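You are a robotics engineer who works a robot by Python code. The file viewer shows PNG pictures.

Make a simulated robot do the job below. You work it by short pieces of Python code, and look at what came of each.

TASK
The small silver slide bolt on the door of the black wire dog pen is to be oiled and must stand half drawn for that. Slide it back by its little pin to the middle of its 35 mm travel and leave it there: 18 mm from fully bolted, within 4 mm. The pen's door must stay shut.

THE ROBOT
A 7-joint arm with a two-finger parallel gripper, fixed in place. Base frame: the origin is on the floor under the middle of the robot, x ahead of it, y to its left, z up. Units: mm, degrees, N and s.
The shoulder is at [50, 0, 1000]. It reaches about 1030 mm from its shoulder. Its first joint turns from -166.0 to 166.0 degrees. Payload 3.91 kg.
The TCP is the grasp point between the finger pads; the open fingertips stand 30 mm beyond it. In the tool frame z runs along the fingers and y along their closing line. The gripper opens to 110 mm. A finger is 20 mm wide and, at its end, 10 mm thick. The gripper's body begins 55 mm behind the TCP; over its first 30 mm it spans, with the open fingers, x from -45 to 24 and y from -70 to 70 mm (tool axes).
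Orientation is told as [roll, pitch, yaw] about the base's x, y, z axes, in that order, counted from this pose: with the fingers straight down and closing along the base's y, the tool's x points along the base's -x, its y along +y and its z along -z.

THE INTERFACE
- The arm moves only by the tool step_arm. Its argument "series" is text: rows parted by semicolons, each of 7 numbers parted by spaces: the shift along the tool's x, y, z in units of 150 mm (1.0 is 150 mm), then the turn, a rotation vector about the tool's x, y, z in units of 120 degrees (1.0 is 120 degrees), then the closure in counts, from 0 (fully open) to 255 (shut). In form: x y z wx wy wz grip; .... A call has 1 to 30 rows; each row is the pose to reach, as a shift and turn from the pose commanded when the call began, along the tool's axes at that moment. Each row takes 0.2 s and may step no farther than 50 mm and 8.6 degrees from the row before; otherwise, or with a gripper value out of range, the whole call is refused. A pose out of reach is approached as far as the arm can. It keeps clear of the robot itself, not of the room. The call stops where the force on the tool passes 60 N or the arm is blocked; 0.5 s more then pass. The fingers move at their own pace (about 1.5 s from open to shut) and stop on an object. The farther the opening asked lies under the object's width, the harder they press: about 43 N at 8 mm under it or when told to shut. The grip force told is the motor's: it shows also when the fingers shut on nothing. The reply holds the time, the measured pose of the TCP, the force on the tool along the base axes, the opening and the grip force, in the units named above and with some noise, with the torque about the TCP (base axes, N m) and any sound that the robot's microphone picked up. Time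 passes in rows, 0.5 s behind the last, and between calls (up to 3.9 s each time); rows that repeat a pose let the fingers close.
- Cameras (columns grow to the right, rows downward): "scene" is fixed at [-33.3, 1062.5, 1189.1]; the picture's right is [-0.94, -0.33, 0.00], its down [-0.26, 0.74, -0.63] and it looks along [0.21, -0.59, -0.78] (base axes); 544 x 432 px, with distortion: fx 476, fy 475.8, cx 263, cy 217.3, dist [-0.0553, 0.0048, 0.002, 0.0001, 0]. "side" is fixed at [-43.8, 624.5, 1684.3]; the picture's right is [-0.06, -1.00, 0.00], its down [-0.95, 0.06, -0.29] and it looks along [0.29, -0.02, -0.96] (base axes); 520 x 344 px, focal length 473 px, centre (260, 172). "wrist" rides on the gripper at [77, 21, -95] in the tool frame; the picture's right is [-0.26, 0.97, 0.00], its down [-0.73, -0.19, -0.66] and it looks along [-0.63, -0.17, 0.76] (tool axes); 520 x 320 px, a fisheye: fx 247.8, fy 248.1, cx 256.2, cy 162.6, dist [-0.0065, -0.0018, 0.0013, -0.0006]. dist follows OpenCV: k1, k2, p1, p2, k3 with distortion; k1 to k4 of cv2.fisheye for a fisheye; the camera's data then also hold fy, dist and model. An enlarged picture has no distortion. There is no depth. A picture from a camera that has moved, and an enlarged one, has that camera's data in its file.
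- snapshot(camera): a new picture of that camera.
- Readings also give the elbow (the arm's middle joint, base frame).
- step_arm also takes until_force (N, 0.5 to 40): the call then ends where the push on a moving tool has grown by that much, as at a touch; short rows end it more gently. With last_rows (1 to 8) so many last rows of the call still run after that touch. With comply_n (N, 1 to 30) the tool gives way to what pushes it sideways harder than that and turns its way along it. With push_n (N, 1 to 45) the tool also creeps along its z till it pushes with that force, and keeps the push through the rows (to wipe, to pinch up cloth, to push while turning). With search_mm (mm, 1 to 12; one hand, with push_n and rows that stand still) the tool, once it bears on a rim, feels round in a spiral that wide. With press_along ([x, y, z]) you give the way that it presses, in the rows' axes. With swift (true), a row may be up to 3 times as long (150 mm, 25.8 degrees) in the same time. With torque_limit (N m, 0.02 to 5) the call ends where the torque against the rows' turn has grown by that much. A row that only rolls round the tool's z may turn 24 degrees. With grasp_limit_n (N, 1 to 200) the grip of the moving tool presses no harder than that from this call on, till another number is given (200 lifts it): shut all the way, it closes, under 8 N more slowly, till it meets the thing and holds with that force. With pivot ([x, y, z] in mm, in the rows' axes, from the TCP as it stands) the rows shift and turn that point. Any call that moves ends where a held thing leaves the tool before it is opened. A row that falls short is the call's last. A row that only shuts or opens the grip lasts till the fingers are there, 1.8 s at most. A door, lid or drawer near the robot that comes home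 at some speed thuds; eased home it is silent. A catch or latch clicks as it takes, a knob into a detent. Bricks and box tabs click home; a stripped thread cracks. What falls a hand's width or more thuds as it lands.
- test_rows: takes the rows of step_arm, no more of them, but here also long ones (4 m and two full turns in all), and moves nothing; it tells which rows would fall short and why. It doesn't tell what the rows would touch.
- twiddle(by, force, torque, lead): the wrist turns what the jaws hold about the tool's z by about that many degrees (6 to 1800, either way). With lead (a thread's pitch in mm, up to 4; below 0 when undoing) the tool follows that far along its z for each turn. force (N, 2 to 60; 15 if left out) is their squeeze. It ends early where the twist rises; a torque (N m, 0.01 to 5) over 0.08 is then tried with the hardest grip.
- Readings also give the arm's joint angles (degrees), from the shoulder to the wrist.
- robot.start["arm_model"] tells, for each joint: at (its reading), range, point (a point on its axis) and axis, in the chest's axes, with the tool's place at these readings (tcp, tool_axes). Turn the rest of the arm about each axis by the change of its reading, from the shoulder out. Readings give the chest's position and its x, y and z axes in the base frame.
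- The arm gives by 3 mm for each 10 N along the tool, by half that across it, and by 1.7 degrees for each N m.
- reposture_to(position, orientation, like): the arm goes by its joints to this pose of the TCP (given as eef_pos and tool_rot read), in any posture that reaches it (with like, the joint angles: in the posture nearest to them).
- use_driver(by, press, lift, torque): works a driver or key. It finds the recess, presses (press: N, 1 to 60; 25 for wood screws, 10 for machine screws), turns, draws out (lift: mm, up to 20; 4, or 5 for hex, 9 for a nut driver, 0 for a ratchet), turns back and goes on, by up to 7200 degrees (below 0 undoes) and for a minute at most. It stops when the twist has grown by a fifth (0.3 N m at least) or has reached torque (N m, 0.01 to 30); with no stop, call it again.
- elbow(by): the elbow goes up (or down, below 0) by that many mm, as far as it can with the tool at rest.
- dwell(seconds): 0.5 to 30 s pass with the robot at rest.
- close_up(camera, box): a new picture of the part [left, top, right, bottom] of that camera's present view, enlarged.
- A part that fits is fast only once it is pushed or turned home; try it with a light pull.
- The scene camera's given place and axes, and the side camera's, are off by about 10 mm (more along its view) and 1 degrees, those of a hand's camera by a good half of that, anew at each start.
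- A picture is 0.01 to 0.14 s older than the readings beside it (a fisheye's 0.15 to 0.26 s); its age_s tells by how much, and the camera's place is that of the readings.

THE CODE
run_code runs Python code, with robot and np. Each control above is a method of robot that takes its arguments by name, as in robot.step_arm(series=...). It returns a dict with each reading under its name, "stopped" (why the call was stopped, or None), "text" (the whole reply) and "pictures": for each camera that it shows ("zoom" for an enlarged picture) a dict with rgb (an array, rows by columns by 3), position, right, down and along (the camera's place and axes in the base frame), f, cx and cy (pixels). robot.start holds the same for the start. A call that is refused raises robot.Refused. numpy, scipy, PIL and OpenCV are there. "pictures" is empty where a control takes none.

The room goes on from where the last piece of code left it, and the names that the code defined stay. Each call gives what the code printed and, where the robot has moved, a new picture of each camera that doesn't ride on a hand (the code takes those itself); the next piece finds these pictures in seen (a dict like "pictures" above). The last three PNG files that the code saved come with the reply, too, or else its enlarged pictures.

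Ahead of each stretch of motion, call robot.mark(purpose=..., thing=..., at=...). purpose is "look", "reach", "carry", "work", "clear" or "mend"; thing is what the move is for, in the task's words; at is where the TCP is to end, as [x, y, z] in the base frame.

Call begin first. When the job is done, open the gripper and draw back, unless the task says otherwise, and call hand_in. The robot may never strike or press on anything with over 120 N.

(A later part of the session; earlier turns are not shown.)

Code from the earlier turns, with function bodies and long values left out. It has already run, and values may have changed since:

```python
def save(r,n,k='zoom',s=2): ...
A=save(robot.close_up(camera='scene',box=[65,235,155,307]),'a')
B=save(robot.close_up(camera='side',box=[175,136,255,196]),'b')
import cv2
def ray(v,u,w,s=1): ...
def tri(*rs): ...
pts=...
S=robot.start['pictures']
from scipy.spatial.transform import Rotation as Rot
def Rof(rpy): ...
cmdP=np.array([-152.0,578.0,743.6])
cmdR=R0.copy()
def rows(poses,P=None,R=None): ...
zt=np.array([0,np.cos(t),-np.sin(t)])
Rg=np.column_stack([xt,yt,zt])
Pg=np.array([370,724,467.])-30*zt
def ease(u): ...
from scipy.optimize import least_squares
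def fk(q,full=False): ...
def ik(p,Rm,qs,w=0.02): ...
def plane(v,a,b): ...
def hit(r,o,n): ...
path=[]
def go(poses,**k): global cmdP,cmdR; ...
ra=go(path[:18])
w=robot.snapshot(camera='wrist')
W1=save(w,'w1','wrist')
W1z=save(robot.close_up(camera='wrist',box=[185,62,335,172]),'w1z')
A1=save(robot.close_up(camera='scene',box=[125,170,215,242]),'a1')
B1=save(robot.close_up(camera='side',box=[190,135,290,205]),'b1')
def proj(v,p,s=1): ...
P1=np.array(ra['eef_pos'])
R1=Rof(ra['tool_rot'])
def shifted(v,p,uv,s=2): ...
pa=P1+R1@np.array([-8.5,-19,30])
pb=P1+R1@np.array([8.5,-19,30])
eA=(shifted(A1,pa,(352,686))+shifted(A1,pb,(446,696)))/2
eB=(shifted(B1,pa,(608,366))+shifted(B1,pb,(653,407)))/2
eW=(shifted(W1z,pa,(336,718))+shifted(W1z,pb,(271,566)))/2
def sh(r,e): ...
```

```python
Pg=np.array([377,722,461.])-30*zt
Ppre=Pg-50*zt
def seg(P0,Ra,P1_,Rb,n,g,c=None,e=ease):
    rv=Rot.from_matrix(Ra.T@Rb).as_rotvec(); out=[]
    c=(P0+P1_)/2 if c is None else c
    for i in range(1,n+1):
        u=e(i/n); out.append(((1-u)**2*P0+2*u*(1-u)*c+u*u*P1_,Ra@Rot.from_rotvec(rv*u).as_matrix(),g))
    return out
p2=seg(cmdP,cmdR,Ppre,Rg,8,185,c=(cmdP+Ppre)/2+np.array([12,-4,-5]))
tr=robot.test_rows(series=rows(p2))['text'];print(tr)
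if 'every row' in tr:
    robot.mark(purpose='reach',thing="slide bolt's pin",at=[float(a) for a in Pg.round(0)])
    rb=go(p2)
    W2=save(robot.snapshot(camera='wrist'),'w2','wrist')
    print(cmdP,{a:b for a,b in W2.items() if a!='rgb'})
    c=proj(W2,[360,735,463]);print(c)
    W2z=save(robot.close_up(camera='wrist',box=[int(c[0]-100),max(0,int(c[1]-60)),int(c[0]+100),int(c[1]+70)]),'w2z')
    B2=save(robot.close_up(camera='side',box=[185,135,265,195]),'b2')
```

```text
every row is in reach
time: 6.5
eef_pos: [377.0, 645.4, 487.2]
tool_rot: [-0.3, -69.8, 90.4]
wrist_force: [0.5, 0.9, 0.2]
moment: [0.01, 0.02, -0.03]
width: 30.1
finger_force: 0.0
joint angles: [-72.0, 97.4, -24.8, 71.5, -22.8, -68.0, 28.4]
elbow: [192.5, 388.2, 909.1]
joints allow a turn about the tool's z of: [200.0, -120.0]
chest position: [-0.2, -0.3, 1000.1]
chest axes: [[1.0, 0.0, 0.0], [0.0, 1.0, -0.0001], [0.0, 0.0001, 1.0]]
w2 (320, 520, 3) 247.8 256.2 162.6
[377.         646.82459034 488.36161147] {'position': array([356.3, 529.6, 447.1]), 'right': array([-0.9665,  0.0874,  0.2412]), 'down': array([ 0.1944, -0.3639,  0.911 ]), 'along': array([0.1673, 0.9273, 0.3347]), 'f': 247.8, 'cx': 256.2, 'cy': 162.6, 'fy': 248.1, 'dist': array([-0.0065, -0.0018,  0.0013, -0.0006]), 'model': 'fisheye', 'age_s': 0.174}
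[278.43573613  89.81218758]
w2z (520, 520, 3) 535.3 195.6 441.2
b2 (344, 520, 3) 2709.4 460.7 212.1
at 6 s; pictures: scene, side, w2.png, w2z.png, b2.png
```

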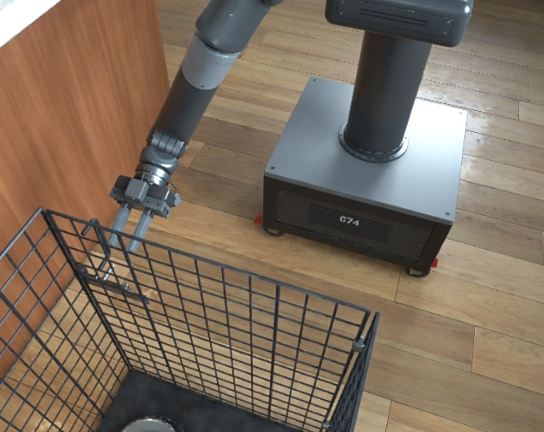

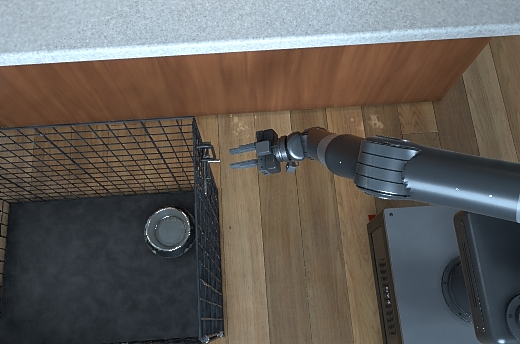

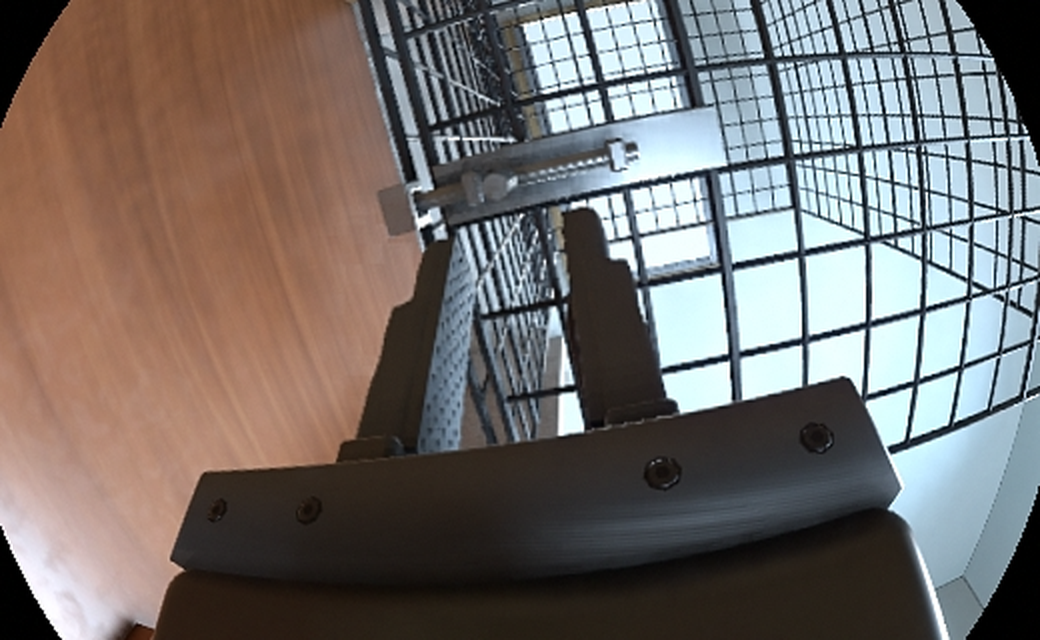

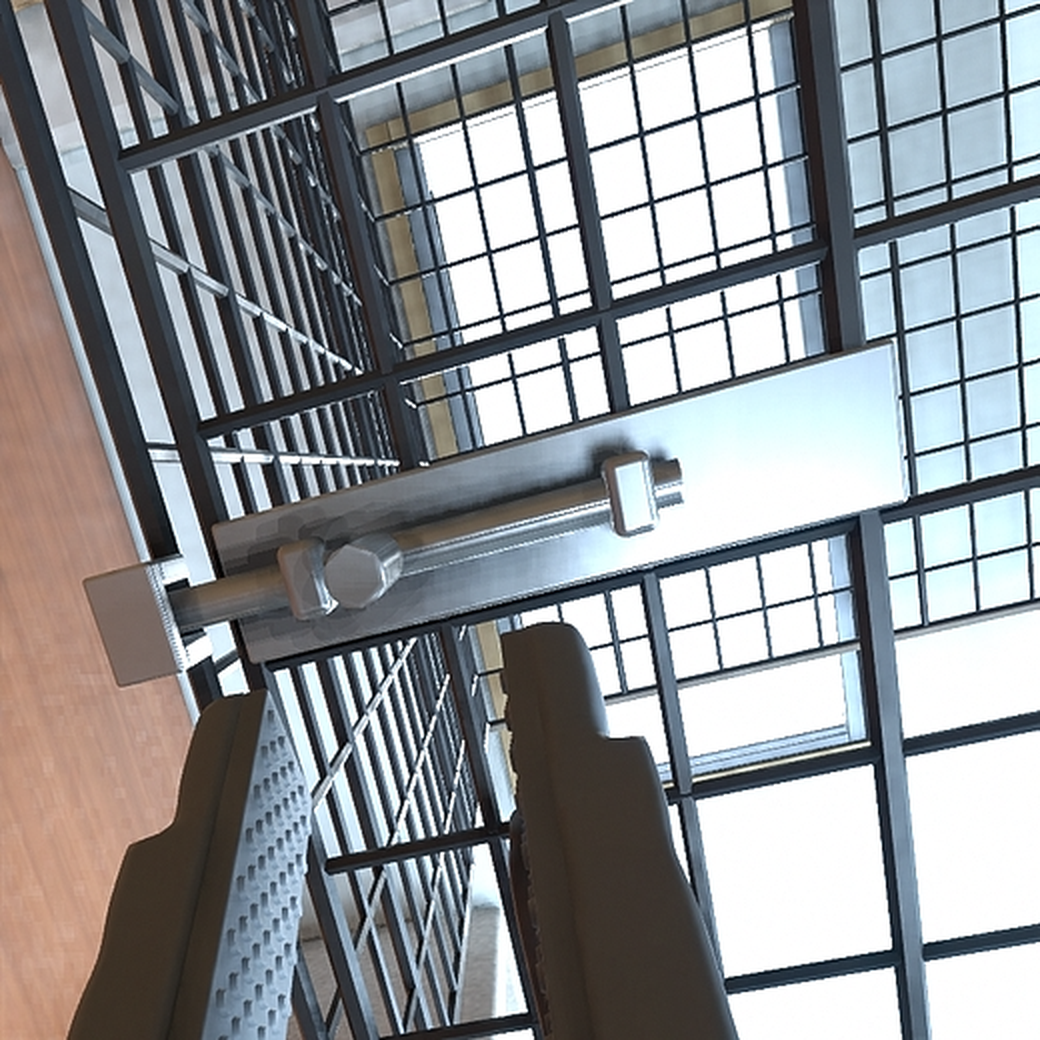

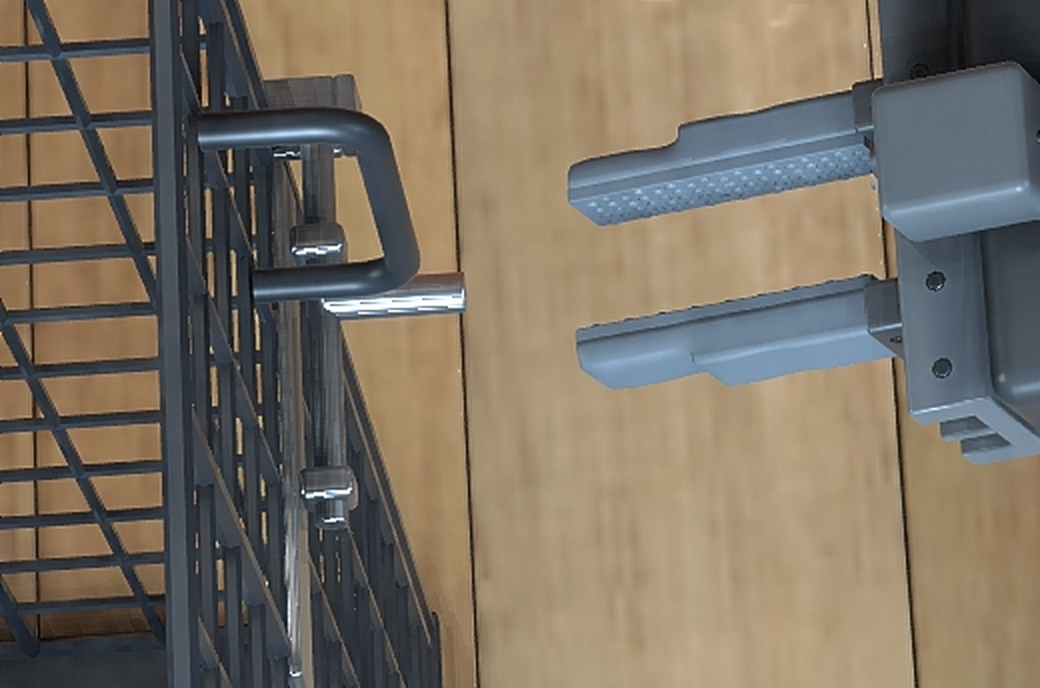

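```python
W2y=save(robot.close_up(camera='wrist',box=[225,55,335,125]),'w2y')
print('rod end',tri(ray(W1z,562,438,2),ray(W2z,680,480,2)))
print('plate corner low',tri(ray(W1z,731,227,2),ray(W2z,891,341,2)))
print('plate corner top',tri(ray(W1z,816,367,2),ray(W2z,906,499,2)))
print('rear guide face',tri(ray(W1z,505,467,2),ray(W2z,633,493,2)))
print('keeper outer low corner',tri(ray(W1z,74,722,2),ray(W2z,83,579,2)))
print('pin tip',tri(ray(W2z,353,575,2),sh(ray(A,585,368,2),eA),sh(ray(B,579,281,2),eB)))
P2=np.array(rb['eef_pos']);R2=Rof(rb['tool_rot'])
for sy in(-1,1):
    for sx in (-1,1):
        p=P2+R2@np.array([8.5*sx,sy*15,30]); print(sy,sx,p.round(1),proj(B2,p-eB,2).round(),proj(W2z,p,2).round())
def aty(v,u,w,y): return hit(ray(v,u,w,2),np.array([0,y,0.]),np.array([0,1.,0])).round(1)
for n,(u,w_,y) in {'pin tip':(353,575,705),'pl1':(891,341,745),'pl2':(906,499,745),'pl3':(212,524,745),'pl4':(251,663,745),'rodend':(680,480,737.5),'rg l':(614,497,731),'rg r':(651,490,731),'fg l':(285,585,731),'fg r':(315,578,731)}.items(): print(n,aty(W2z,u,w_,y))
```

```text
w2y (520, 520, 3) 1063.6 143.8 597.8
rod end (array([323.9, 743.5, 458.6]), [0.5, 0.5])
plate corner low (array([283.6, 750.2, 444.9]), [0.6, 0.6])
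plate corner top (array([283.4, 749.7, 472.5]), [0.8, 0.8])
rear guide face (array([333.3, 737.7, 458.5]), [0.5, 0.5])
keeper outer low corner (array([435.5, 734.1, 448.2]), [0.3, 0.3])
pin tip (array([379.9, 703.9, 458.5]), [1.3, 1.9, 2.2])
-1 -1 [391.9 676.5 484.8] [577. 195.] [305. 799.]
-1 1 [392.  670.7 468.9] [606. 216.] [266. 701.]
1 -1 [361.9 676.5 484.8] [584. 316.] [509. 754.]
1 1 [362.  670.6 468.8] [612. 336.] [485. 649.]
pin tip [381.2 705.  458. ]
pl1 [284.9 745.  444.5]
pl2 [284.5 745.  471.4]
pl3 [411.3 745.  444.8]
pl4 [411.6 745.  472.3]
rodend [324.5 737.5 458. ]
rg l [336.9 731.  457.7]
rg r [330.6 731.  458. ]
fg l [397.7 731.  458.4]
fg r [391.9 731.  458.5]
at 6 s; pictures: w2y.png
```

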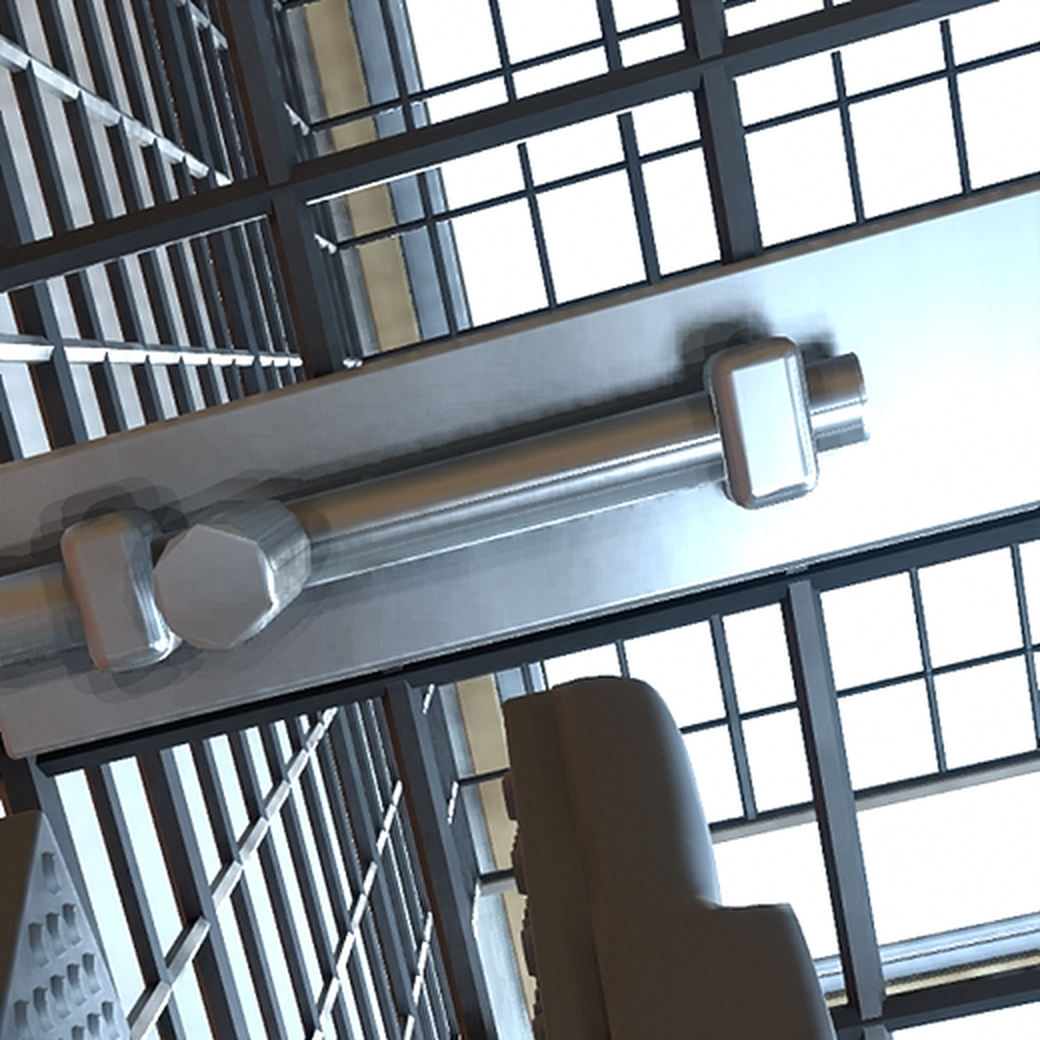

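```python
camof={'A':(A,0),'A1':(A1,0),'B':(B,1),'B1':(B1,1),'B2':(B2,1),'W1z':(W1z,2,R1),'W2z':(W2z,2,R2),'W2y':(W2y,2,R2)}
obs={'rodend':{'A':(795,645),'B':(450,513),'W1z':(562,438),'W2z':(680,480),'W2y':(864,397)},
'pintip':{'A':(589,370),'B':(579,281),'W2y':(214,590),'B2':(465,292)},
'pltop':{'A':(985,730),'B':(415,663),'W1z':(816,367),'W2z':(906,499)},
'pllow':{'A':(1015,822),'W1z':(731,227),'W2z':(891,341)},
'keeplow':{'W1z':(74,722),'W2z':(83,579)},
'keeptop':{'W2z':(118,686),'B':(467,64)},
'rguide':{'W1z':(505,467),'W2z':(633,493),'B':(470,478)}}
fob=[(1,-1,-1,'A1',(352,686)),(1,-1,-1,'B1',(608,366)),(1,-1,-1,'W1z',(336,718)),(1,-1,1,'A1',(446,696)),(1,-1,1,'B1',(653,407)),(1,-1,1,'W1z',(271,566)),(1,1,1,'W1z',(696,465)),(1,1,-1,'A1',(518,757)),
(2,-1,-1,'B2',(569,200)),(2,-1,-1,'W2z',(310,800)),(2,-1,1,'B2',(606,225)),(2,-1,1,'W2z',(267,689)),(2,1,-1,'B2',(577,329)),(2,1,1,'W2z',(502,634))]
names=list(obs)
def adj(v,dp,dr):
    r=Rot.from_rotvec(np.radians(dr)).as_matrix(); u=dict(v)
    u['position']=v['position']+dp
    for k in('right','down','along'): u[k]=r@v[k]
    return u
def cam(c,x):
    e=camof[c]; i=e[1]; dp,dr=x[6*i:6*i+3],x[6*i+3:6*i+6]
    if i==2: dp,dr=e[2]@dp,e[2]@dr
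    return adj(e[0],dp,dr)
def res(x):
    out=[]
    for i,s in enumerate([(10,1),(10,1),(6,.6)]): out+=list(x[6*i:6*i+3]/s[0])+list(x[6*i+3:6*i+6]/s[1])
    hw,dy,dz=x[18:21]; out+=[(hw-9)/1,dy/1,dz/.5]
    for j,n in enumerate(names):
        for c,uv in obs[n].items():
            o,d=ray(cam(c,x),*uv,2); e=x[21+3*j:24+3*j]-o; out+=list(np.cross(e,d)/0.8)
    for k,sy,sx,c,uv in fob:
        P,R,wd=(P1,R1,38.1) if k==1 else (P2,R2,30.1)
        p=P+R@np.array([sx*hw,sy*(wd/2+dy),30+dz]); o,d=ray(cam(c,x),*uv,2); out+=list(np.cross(p-o,d)/0.8)
    return np.array(out)
x0=np.r_[np.zeros(18),9,0,0,np.tile([350,735,460.],len(names))]
sol=least_squares(res,x0); X=sol.x
print(X[:18].reshape(3,6).round(1),X[18:21].round(1),sol.cost)
for j,n in enumerate(names): print(n,X[21+3*j:24+3*j].round(1))
Wc=cam('W2z',X)
for n,(u,w_,y) in {'pl1':(891,341,747),'pl2':(906,499,747),'pl3':(212,524,747),'pl4':(251,663,747)}.items(): print(n,aty(Wc,u,w_,y))
Bc=cam('B',X)
def atz(v,u,w,z): return hit(ray(v,u,w,2),np.array([0,0,z]),np.array([0,0,1.])).round(1)
print('rod line',atz(Bc,432,150,459),atz(Bc,450,513,459))
o,d=ray(adj(S['side'],X[6:9],X[9:12]),195,118);o2,d2=ray(adj(S['scene'],X[0:3],X[3:6]),45,210);print(tri((o,d),(o2,d2)))
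o,d=ray(adj(S['side'],X[6:9],X[9:12]),200,339);o2,d2=ray(adj(S['scene'],X[0:3],X[3:6]),372,311);print(tri((o,d),(o2,d2)))
```

```text
[[-8.3  5.8 14.1  0.1 -0.1 -0.1]
 [-1.8 -0.7  1.5  0.2 -0.6 -0.9]
 [-1.2  1.2  0.3  0.5  0.1  0.8]] [9.3 0.9 0.2] 10.130992370586547
rodend [326.  738.3 459.3]
pintip [381.7 704.6 458.7]
pltop [286.3 747.2 472.9]
pllow [286.3 747.9 445.7]
keeplow [435.2 728.8 448.1]
keeptop [435.4 728.  468.5]
rguide [334.8 733.5 459. ]
pl1 [286.5 747.  445.7]
pl2 [286.3 747.  472.6]
pl3 [413.5 747.  444.7]
pl4 [414.1 747.  472.5]
rod line [417.7 738.4 459. ] [326.2 738.5 459. ]
(array([424.7, 745.1, 651.7]), [1.3, 1.3])
(array([-74.9, 754.6, 658.8]), [3.7, 3.7])
at 6 s; pictures: none, as the robot has not moved
```

```python
Pg=np.array([381.5,724.5,457.0])-30*zt
robot.mark(purpose='reach',thing="slide bolt's pin",at=[float(a) for a in Pg.round(0)])
c=(cmdP+Pg)/2; c[0]=Pg[0]
p3=seg(cmdP,cmdR,Pg,Rg,7,185,c=c)
rc=go(p3)
if rc['stopped'] is None and np.linalg.norm(rc['wrist_force'])<4:
    rd=go([(Pg,Rg,255)],grasp_limit_n=25)
W3=robot.snapshot(camera='wrist')['pictures']['wrist']
W3z=save(robot.close_up(camera='wrist',box=[190,80,400,210]),'w3z')
B3=save(robot.close_up(camera='side',box=[175,136,255,196]),'b3')
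A3=save(robot.close_up(camera='scene',box=[65,235,155,307]),'a3')
```

```text
time: 8.2
eef_pos: [381.8, 696.9, 467.1]
tool_rot: [0.0, -69.8, 90.1]
wrist_force: [-0.3, -0.3, -0.7]
moment: [-0.03, 0.01, 0.02]
width: 30.1
finger_force: 0.0
joint angles: [-70.9, 103.1, -25.1, 56.3, -23.1, -59.0, 32.0]
elbow: [199.1, 372.9, 870.7]
joints allow a turn about the tool's z of: [170.0, -110.0]
chest position: [-0.2, -0.3, 1000.1]
chest axes: [[1.0, 0.0, 0.0], [0.0, 1.0, -0.0001], [0.0, 0.0001, 1.0]]
time: 9.7
eef_pos: [380.9, 695.5, 467.5]
tool_rot: [0.1, -69.7, 90.0]
wrist_force: [-3.8, -1.7, -0.2]
mean force: [-0.75, -0.14, -0.04]
moment: [0.09, -0.01, -0.11]
width: 9.2
finger_force: 26.6
joint angles: [-70.9, 103.0, -25.0, 56.7, -23.2, -59.2, 32.0]
elbow: [195.1, 374.9, 869.5]
joints allow a turn about the tool's z of: [170.0, -110.0]
chest position: [-0.2, -0.3, 1000.1]
chest axes: [[1.0, 0.0, 0.0], [0.0, 1.0, -0.0001], [0.0, 0.0001, 1.0]]
w3z (520, 520, 3) 533.8 152.0 306.7
b3 (344, 520, 3) 2709.4 518.0 206.4
a3 (435, 544, 3) 2819.5 1185.6 -103.1
at 10 s; pictures: scene, side, w3z.png, b3.png, a3.png
```

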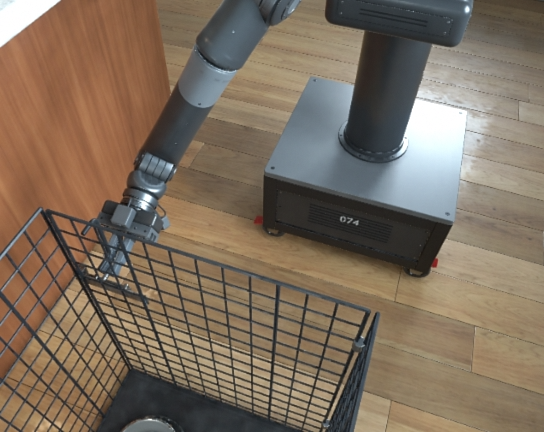

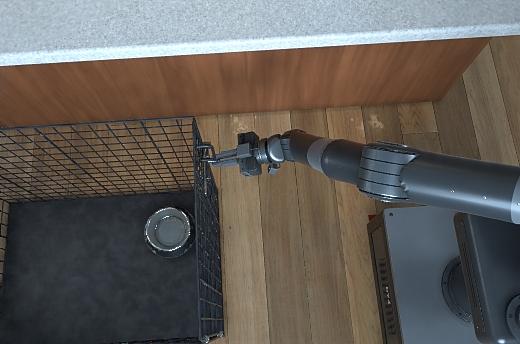

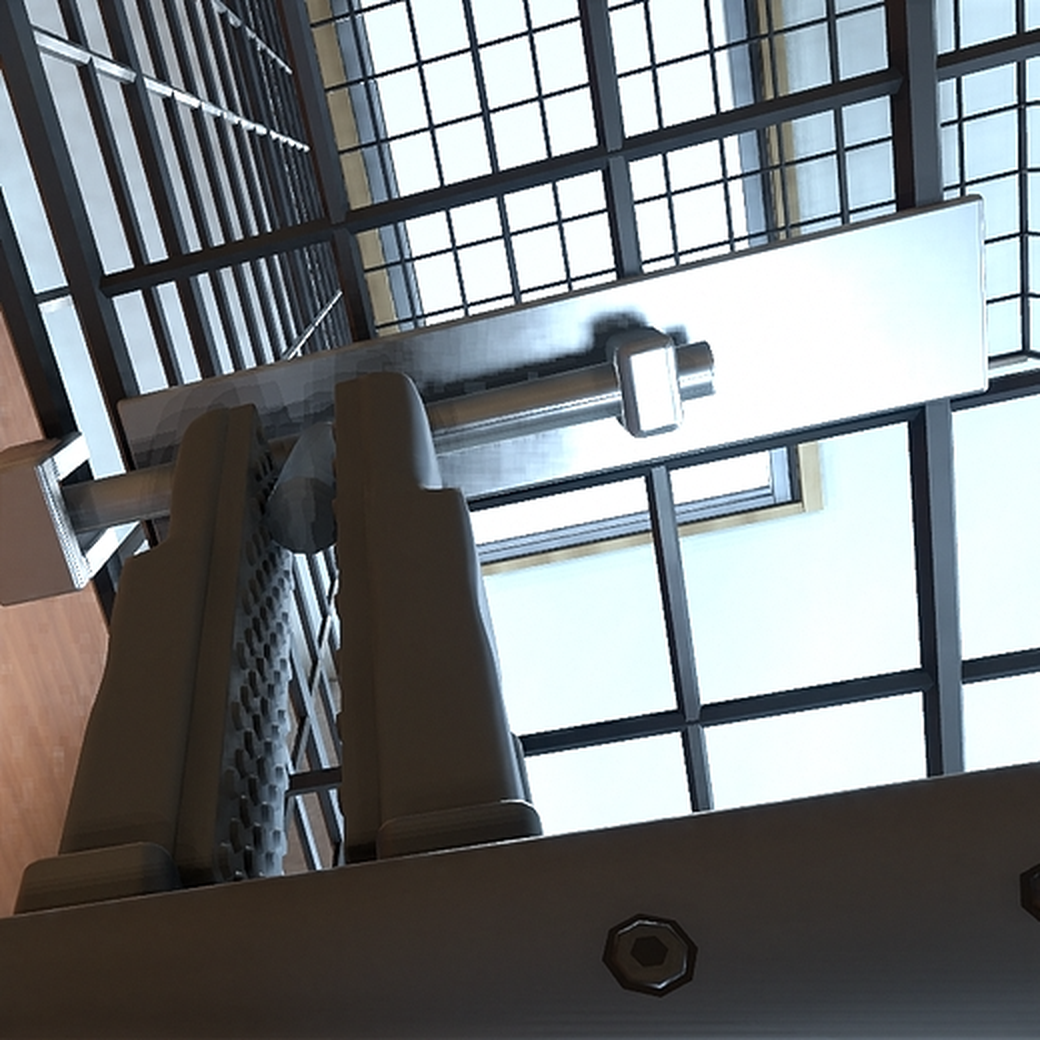

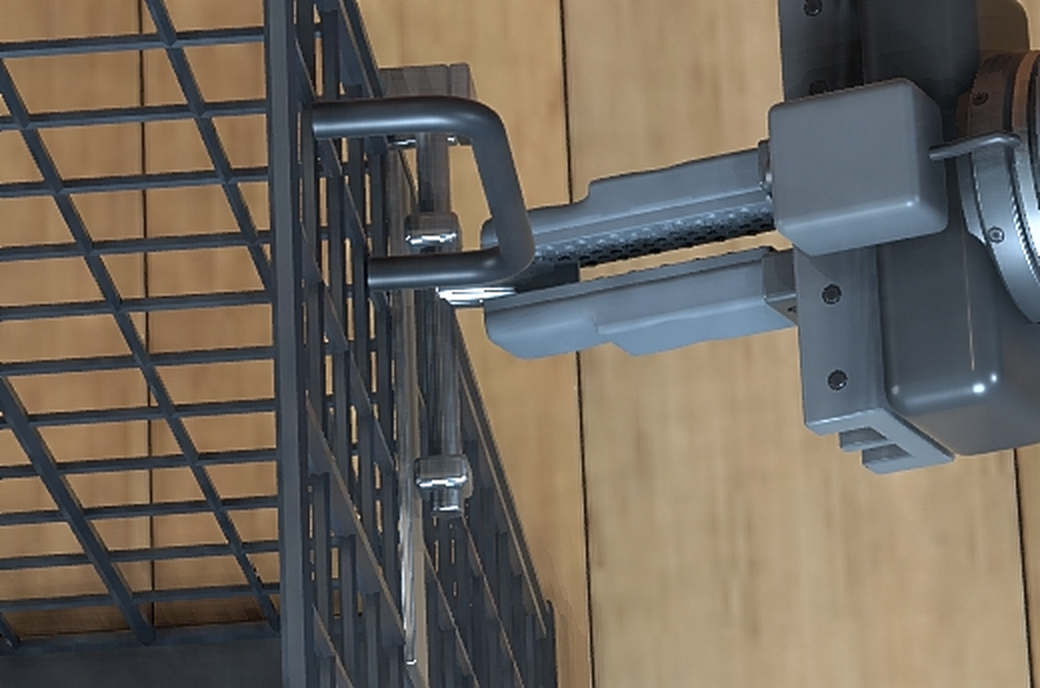

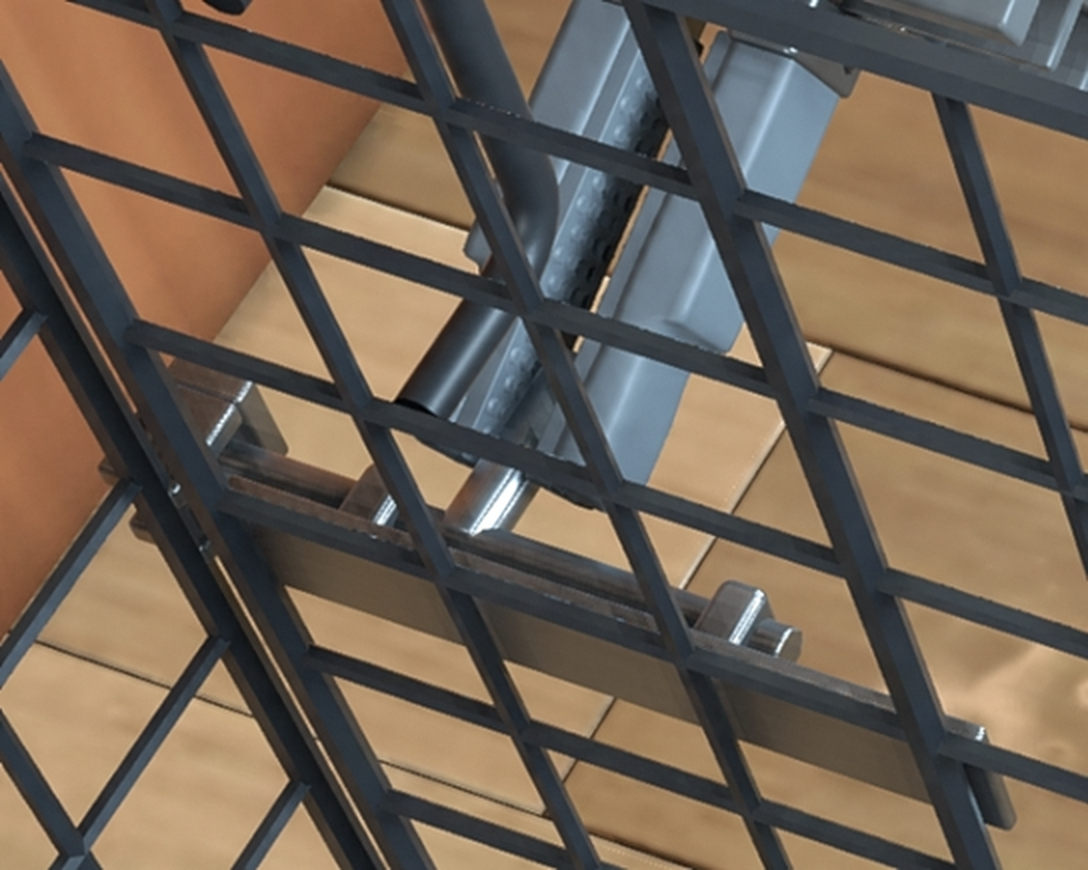

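```python
Pe=Pg+np.array([-18.8,0,0])
robot.mark(purpose='work',thing='slide bolt',at=[float(a) for a in Pe.round(0)])
re_=go(seg(cmdP,cmdR,Pe,Rg,9,255),until_force=30)
W4z=save(robot.close_up(camera='wrist',box=[165,80,385,215]),'w4z')
B4=save(robot.close_up(camera='side',box=[175,136,255,196]),'b4')
A4=save(robot.close_up(camera='scene',box=[65,235,155,307]),'a4')
```

```text
time: 11.8
eef_pos: [364.2, 695.4, 466.7]
tool_rot: [0.0, -69.7, 90.1]
wrist_force: [1.2, -2.2, 0.1]
moment: [-0.05, -0.01, -0.09]
width: 9.1
finger_force: 26.7
joint angles: [-72.4, 102.0, -23.9, 59.4, -21.8, -59.7, 30.1]
elbow: [186.9, 379.4, 877.1]
joints allow a turn about the tool's z of: [180.0, -120.0]
chest position: [-0.2, -0.3, 1000.1]
chest axes: [[1.0, 0.0, 0.0], [0.0, 1.0, -0.0001], [0.0, 0.0001, 1.0]]
w4z (520, 520, 3) 518.8 208.6 298.0
b4 (344, 520, 3) 2709.4 518.0 206.4
a4 (435, 544, 3) 2819.5 1185.6 -103.1
at 12 s; pictures: scene, side, w4z.png, b4.png, a4.png
```

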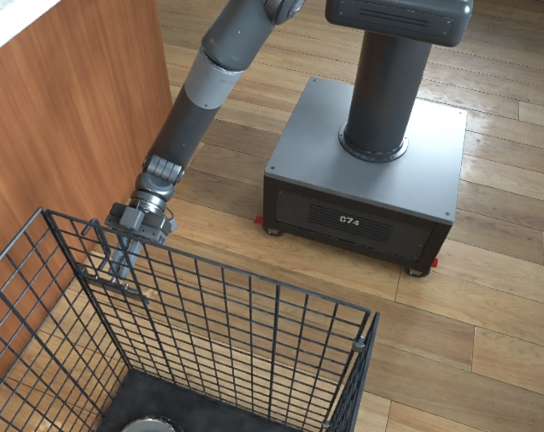

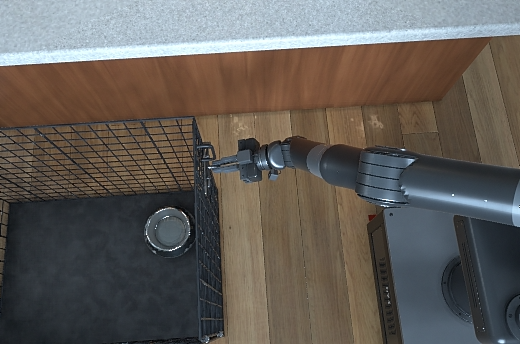

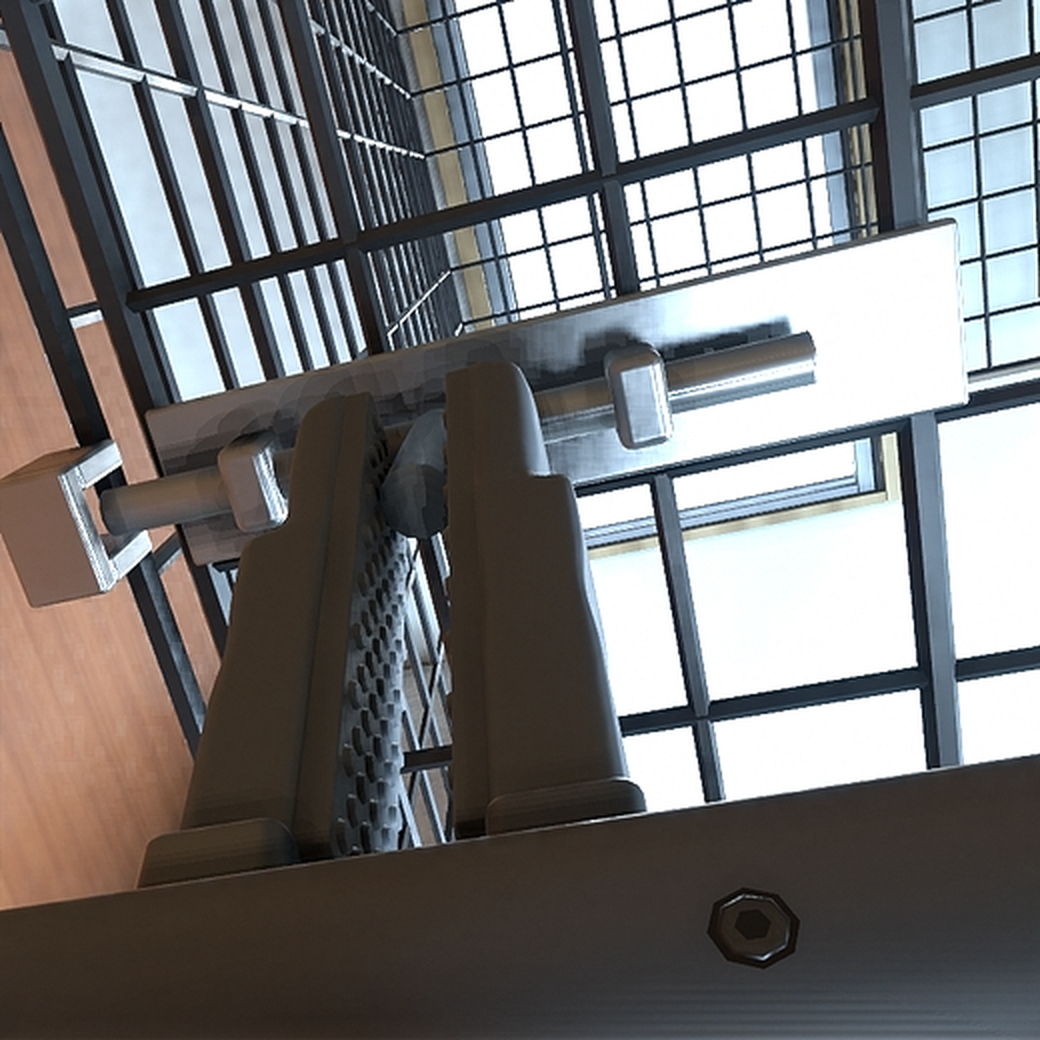

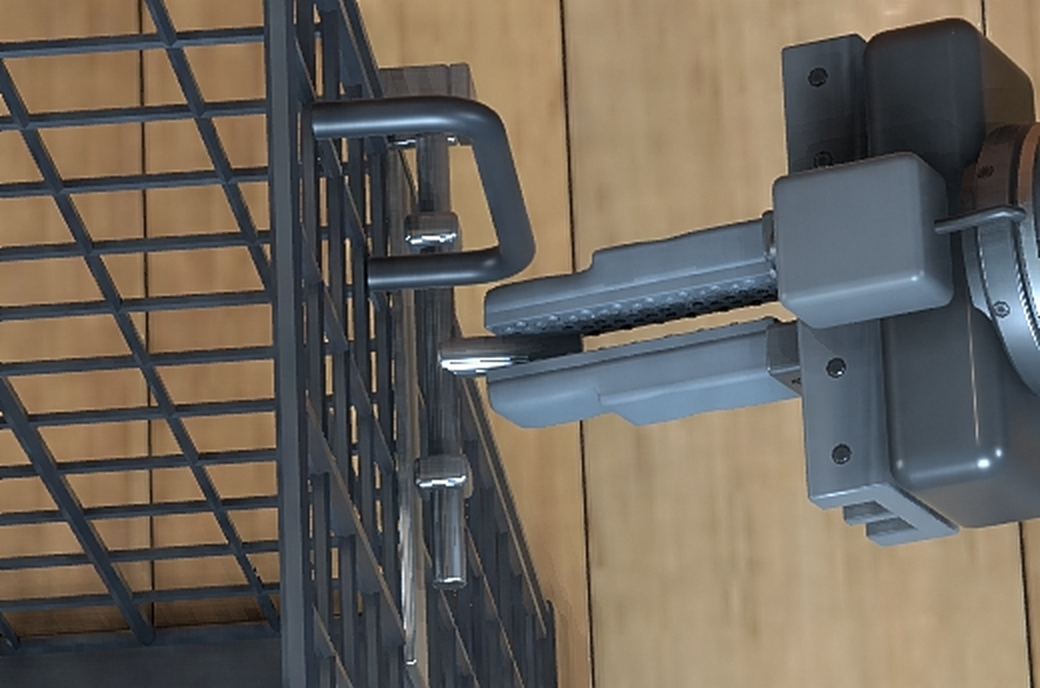

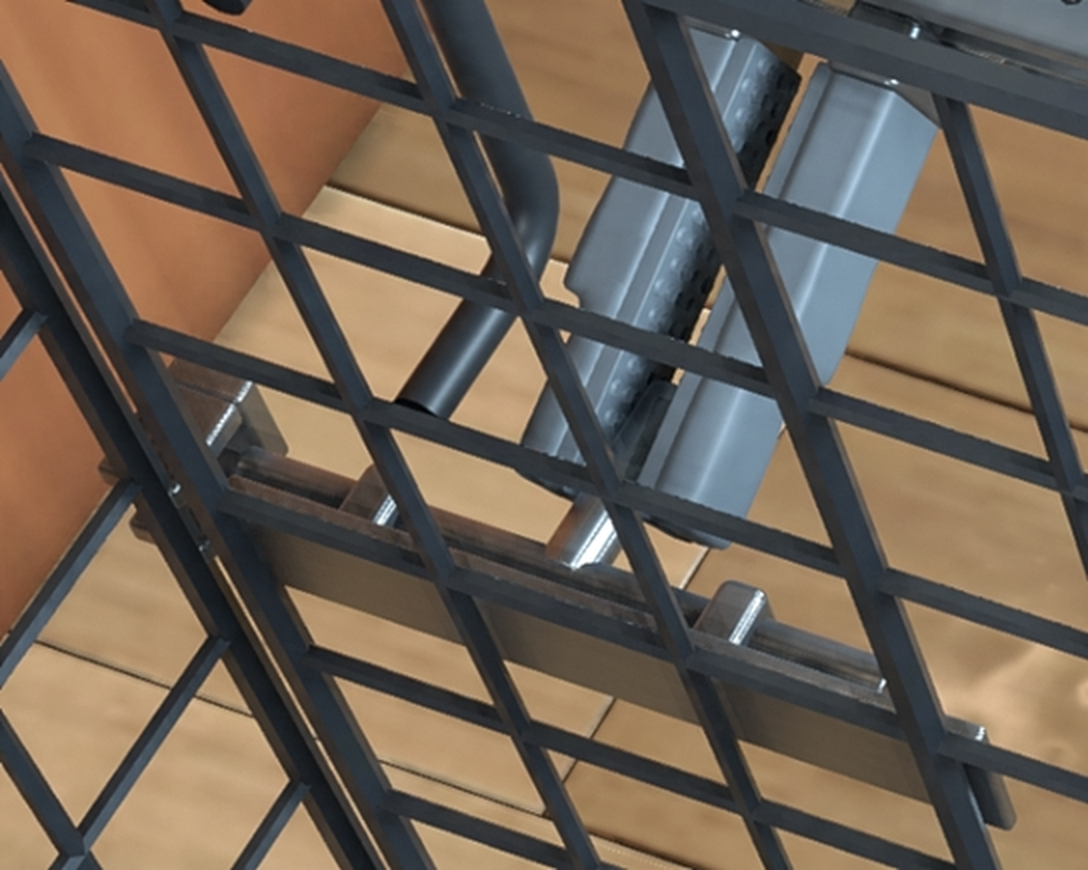

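```python
print('side: rod end',atz(Bc,450,511,459),atz(Bc,452,583,459),'pin edge',atz(Bc,470,307,459),atz(Bc,472,377,459))
print('side guides',atz(Bc,432,230,462),atz(Bc,443,472,462),'pin root',atz(Bc,442,357,459))
R3=Rof(rd['tool_rot']);R4=Rof(re_['tool_rot'])
camof['W3z']=(W3z,2,R3);camof['W4z']=(W4z,2,R4)
c3,c4=cam('W3z',X),cam('W4z',X)
print('before: rod end',aty(c3,713,365,736),'guide',aty(c3,652,388,732.5),'plate',aty(c3,979,197,747))
print('after : rod end',aty(c4,815,356,736),'guide',aty(c4,643,403,732.5),'plate',aty(c4,954,220,747))
print('after guides',aty(c4,245,487,732.5),'pin tip',aty(c4,415,500,704.6))
```

```text
side: rod end [326.7 738.4 459. ] [309.  738.8 459. ] pin edge [377.  731.2 459. ] [359.4 731.6 459. ]
side guides [396.2 739.1 462. ] [335.5 739.3 462. ] pin root [365.  738.5 459. ]
before: rod end [325.6 736.  459.5] guide [334.7 732.5 460. ] plate [285.9 747.  447.5]
after : rod end [308.7 736.  459.5] guide [333.6 732.5 459.7] plate [285.1 747.  447. ]
after guides [394.6 732.5 458.3] pin tip [364.5 704.6 459.2]
at 12 s; pictures: none, as the robot has not moved
```

```python
Pb=cmdP-130*zt
robot.mark(purpose='clear',thing="slide bolt's pin",at=[float(a) for a in Pb.round(0)])
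back=seg(cmdP,cmdR,Pb,Rg,10,190)
gs=[190,180,160,130,100,70,40,15,0,0]
p5=[(cmdP.copy(),Rg,190)]+[(p,R,g) for (p,R,_),g in zip(back,gs)]
tr=robot.test_rows(series=rows(p5))['text'];print(tr)
if 'every row' in tr:
    rf=go(p5)
    W5=robot.snapshot(camera='wrist')['pictures']['wrist']; c=proj(W5,[360,738,459])
    W5z=save(robot.close_up(camera='wrist',box=[int(c[0]-75),max(0,int(c[1]-45)),int(c[0]+75),int(c[1]+45)]),'w5z')
    B5=save(robot.close_up(camera='side',box=[175,136,255,196]),'b5')
    A5=save(robot.close_up(camera='scene',box=[65,235,155,307]),'a5')
```

```text
every row is in reach
time: 15.1
eef_pos: [362.0, 573.8, 512.1]
tool_rot: [0.0, -70.0, 89.8]
wrist_force: [-0.1, -0.1, 1.2]
moment: [-0.03, 0.04, 0.02]
width: 109.8
finger_force: 0.0
joint angles: [-73.2, 92.8, -25.5, 87.8, -22.3, -79.2, 24.8]
elbow: [187.0, 394.2, 944.1]
joints allow a turn about the tool's z of: [230.0, -120.0]
chest position: [-0.2, -0.3, 1000.1]
chest axes: [[1.0, 0.0, 0.0], [0.0, 1.0, -0.0001], [0.0, 0.0001, 1.0]]
w5z (520, 520, 3) 725.6 249.4 598.8
b5 (344, 520, 3) 2709.4 518.0 206.4
a5 (435, 544, 3) 2819.5 1185.6 -103.1
at 15 s; pictures: scene, side, w5z.png, b5.png, a5.png
```

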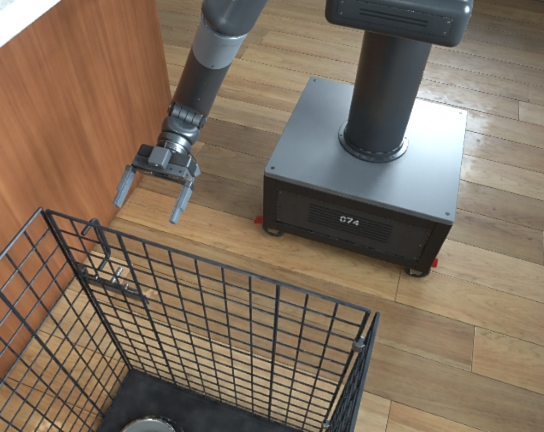

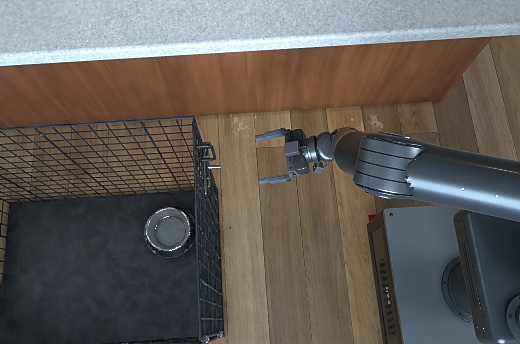

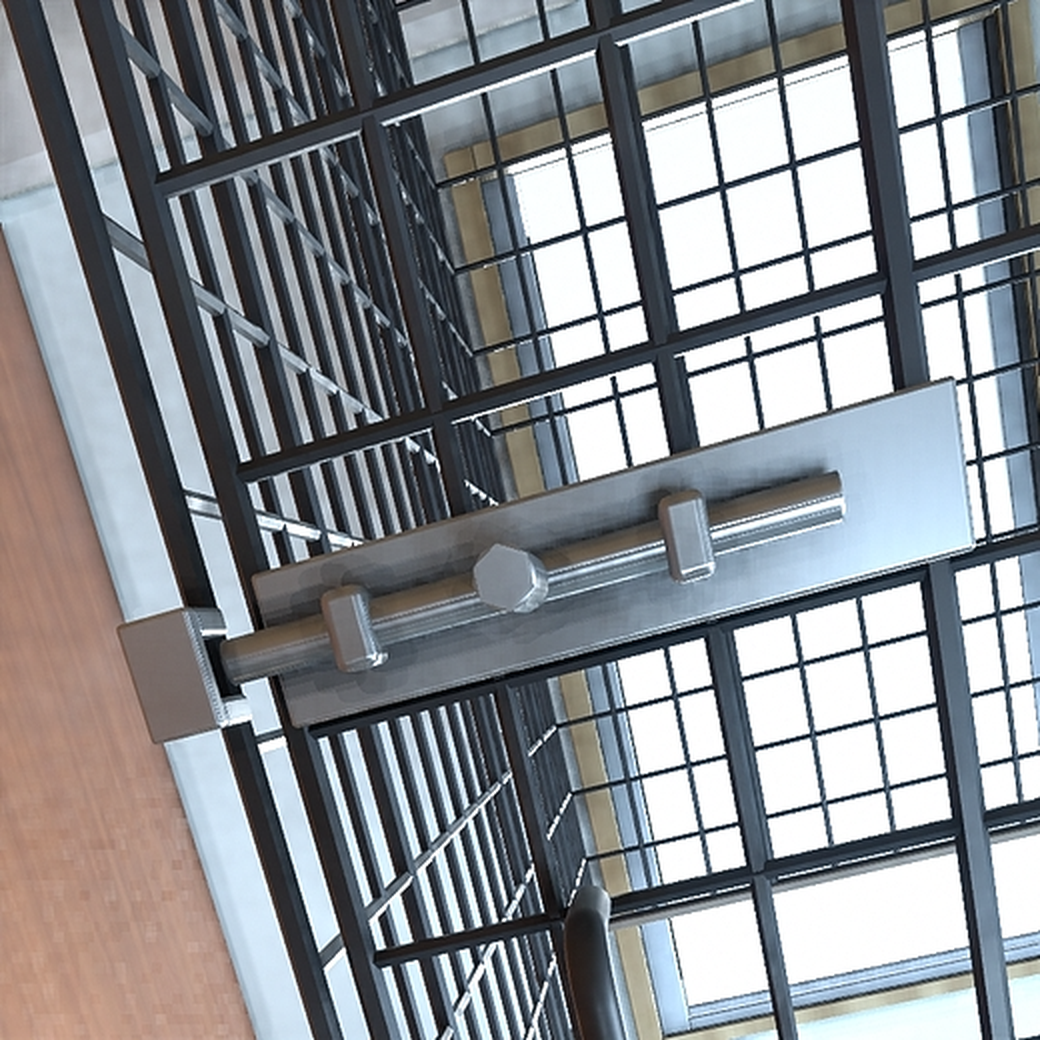

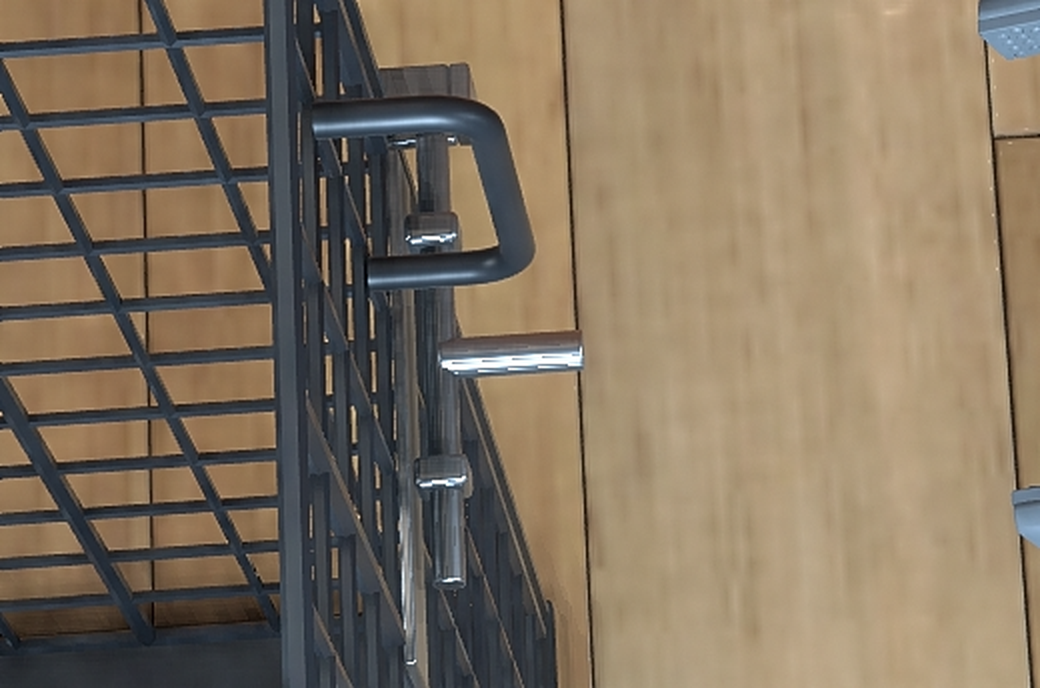

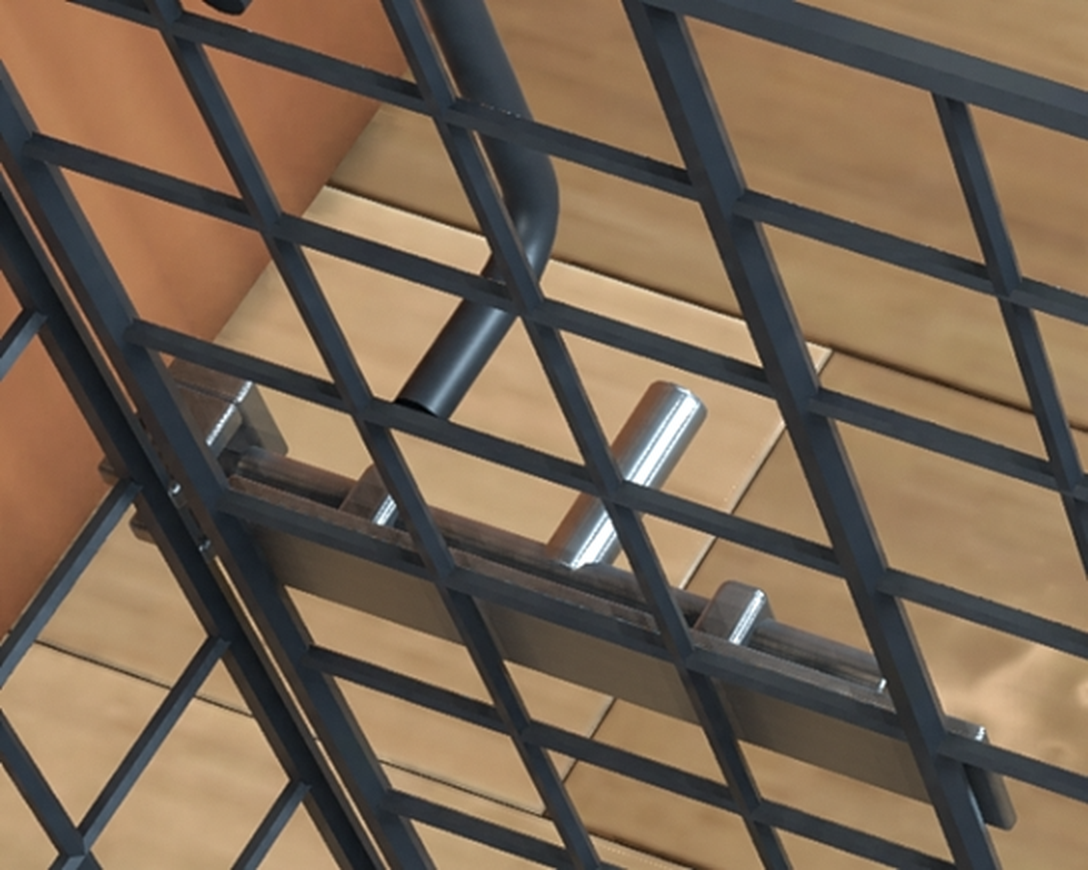

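Request:
hand_in()

```text
Handed in.
```

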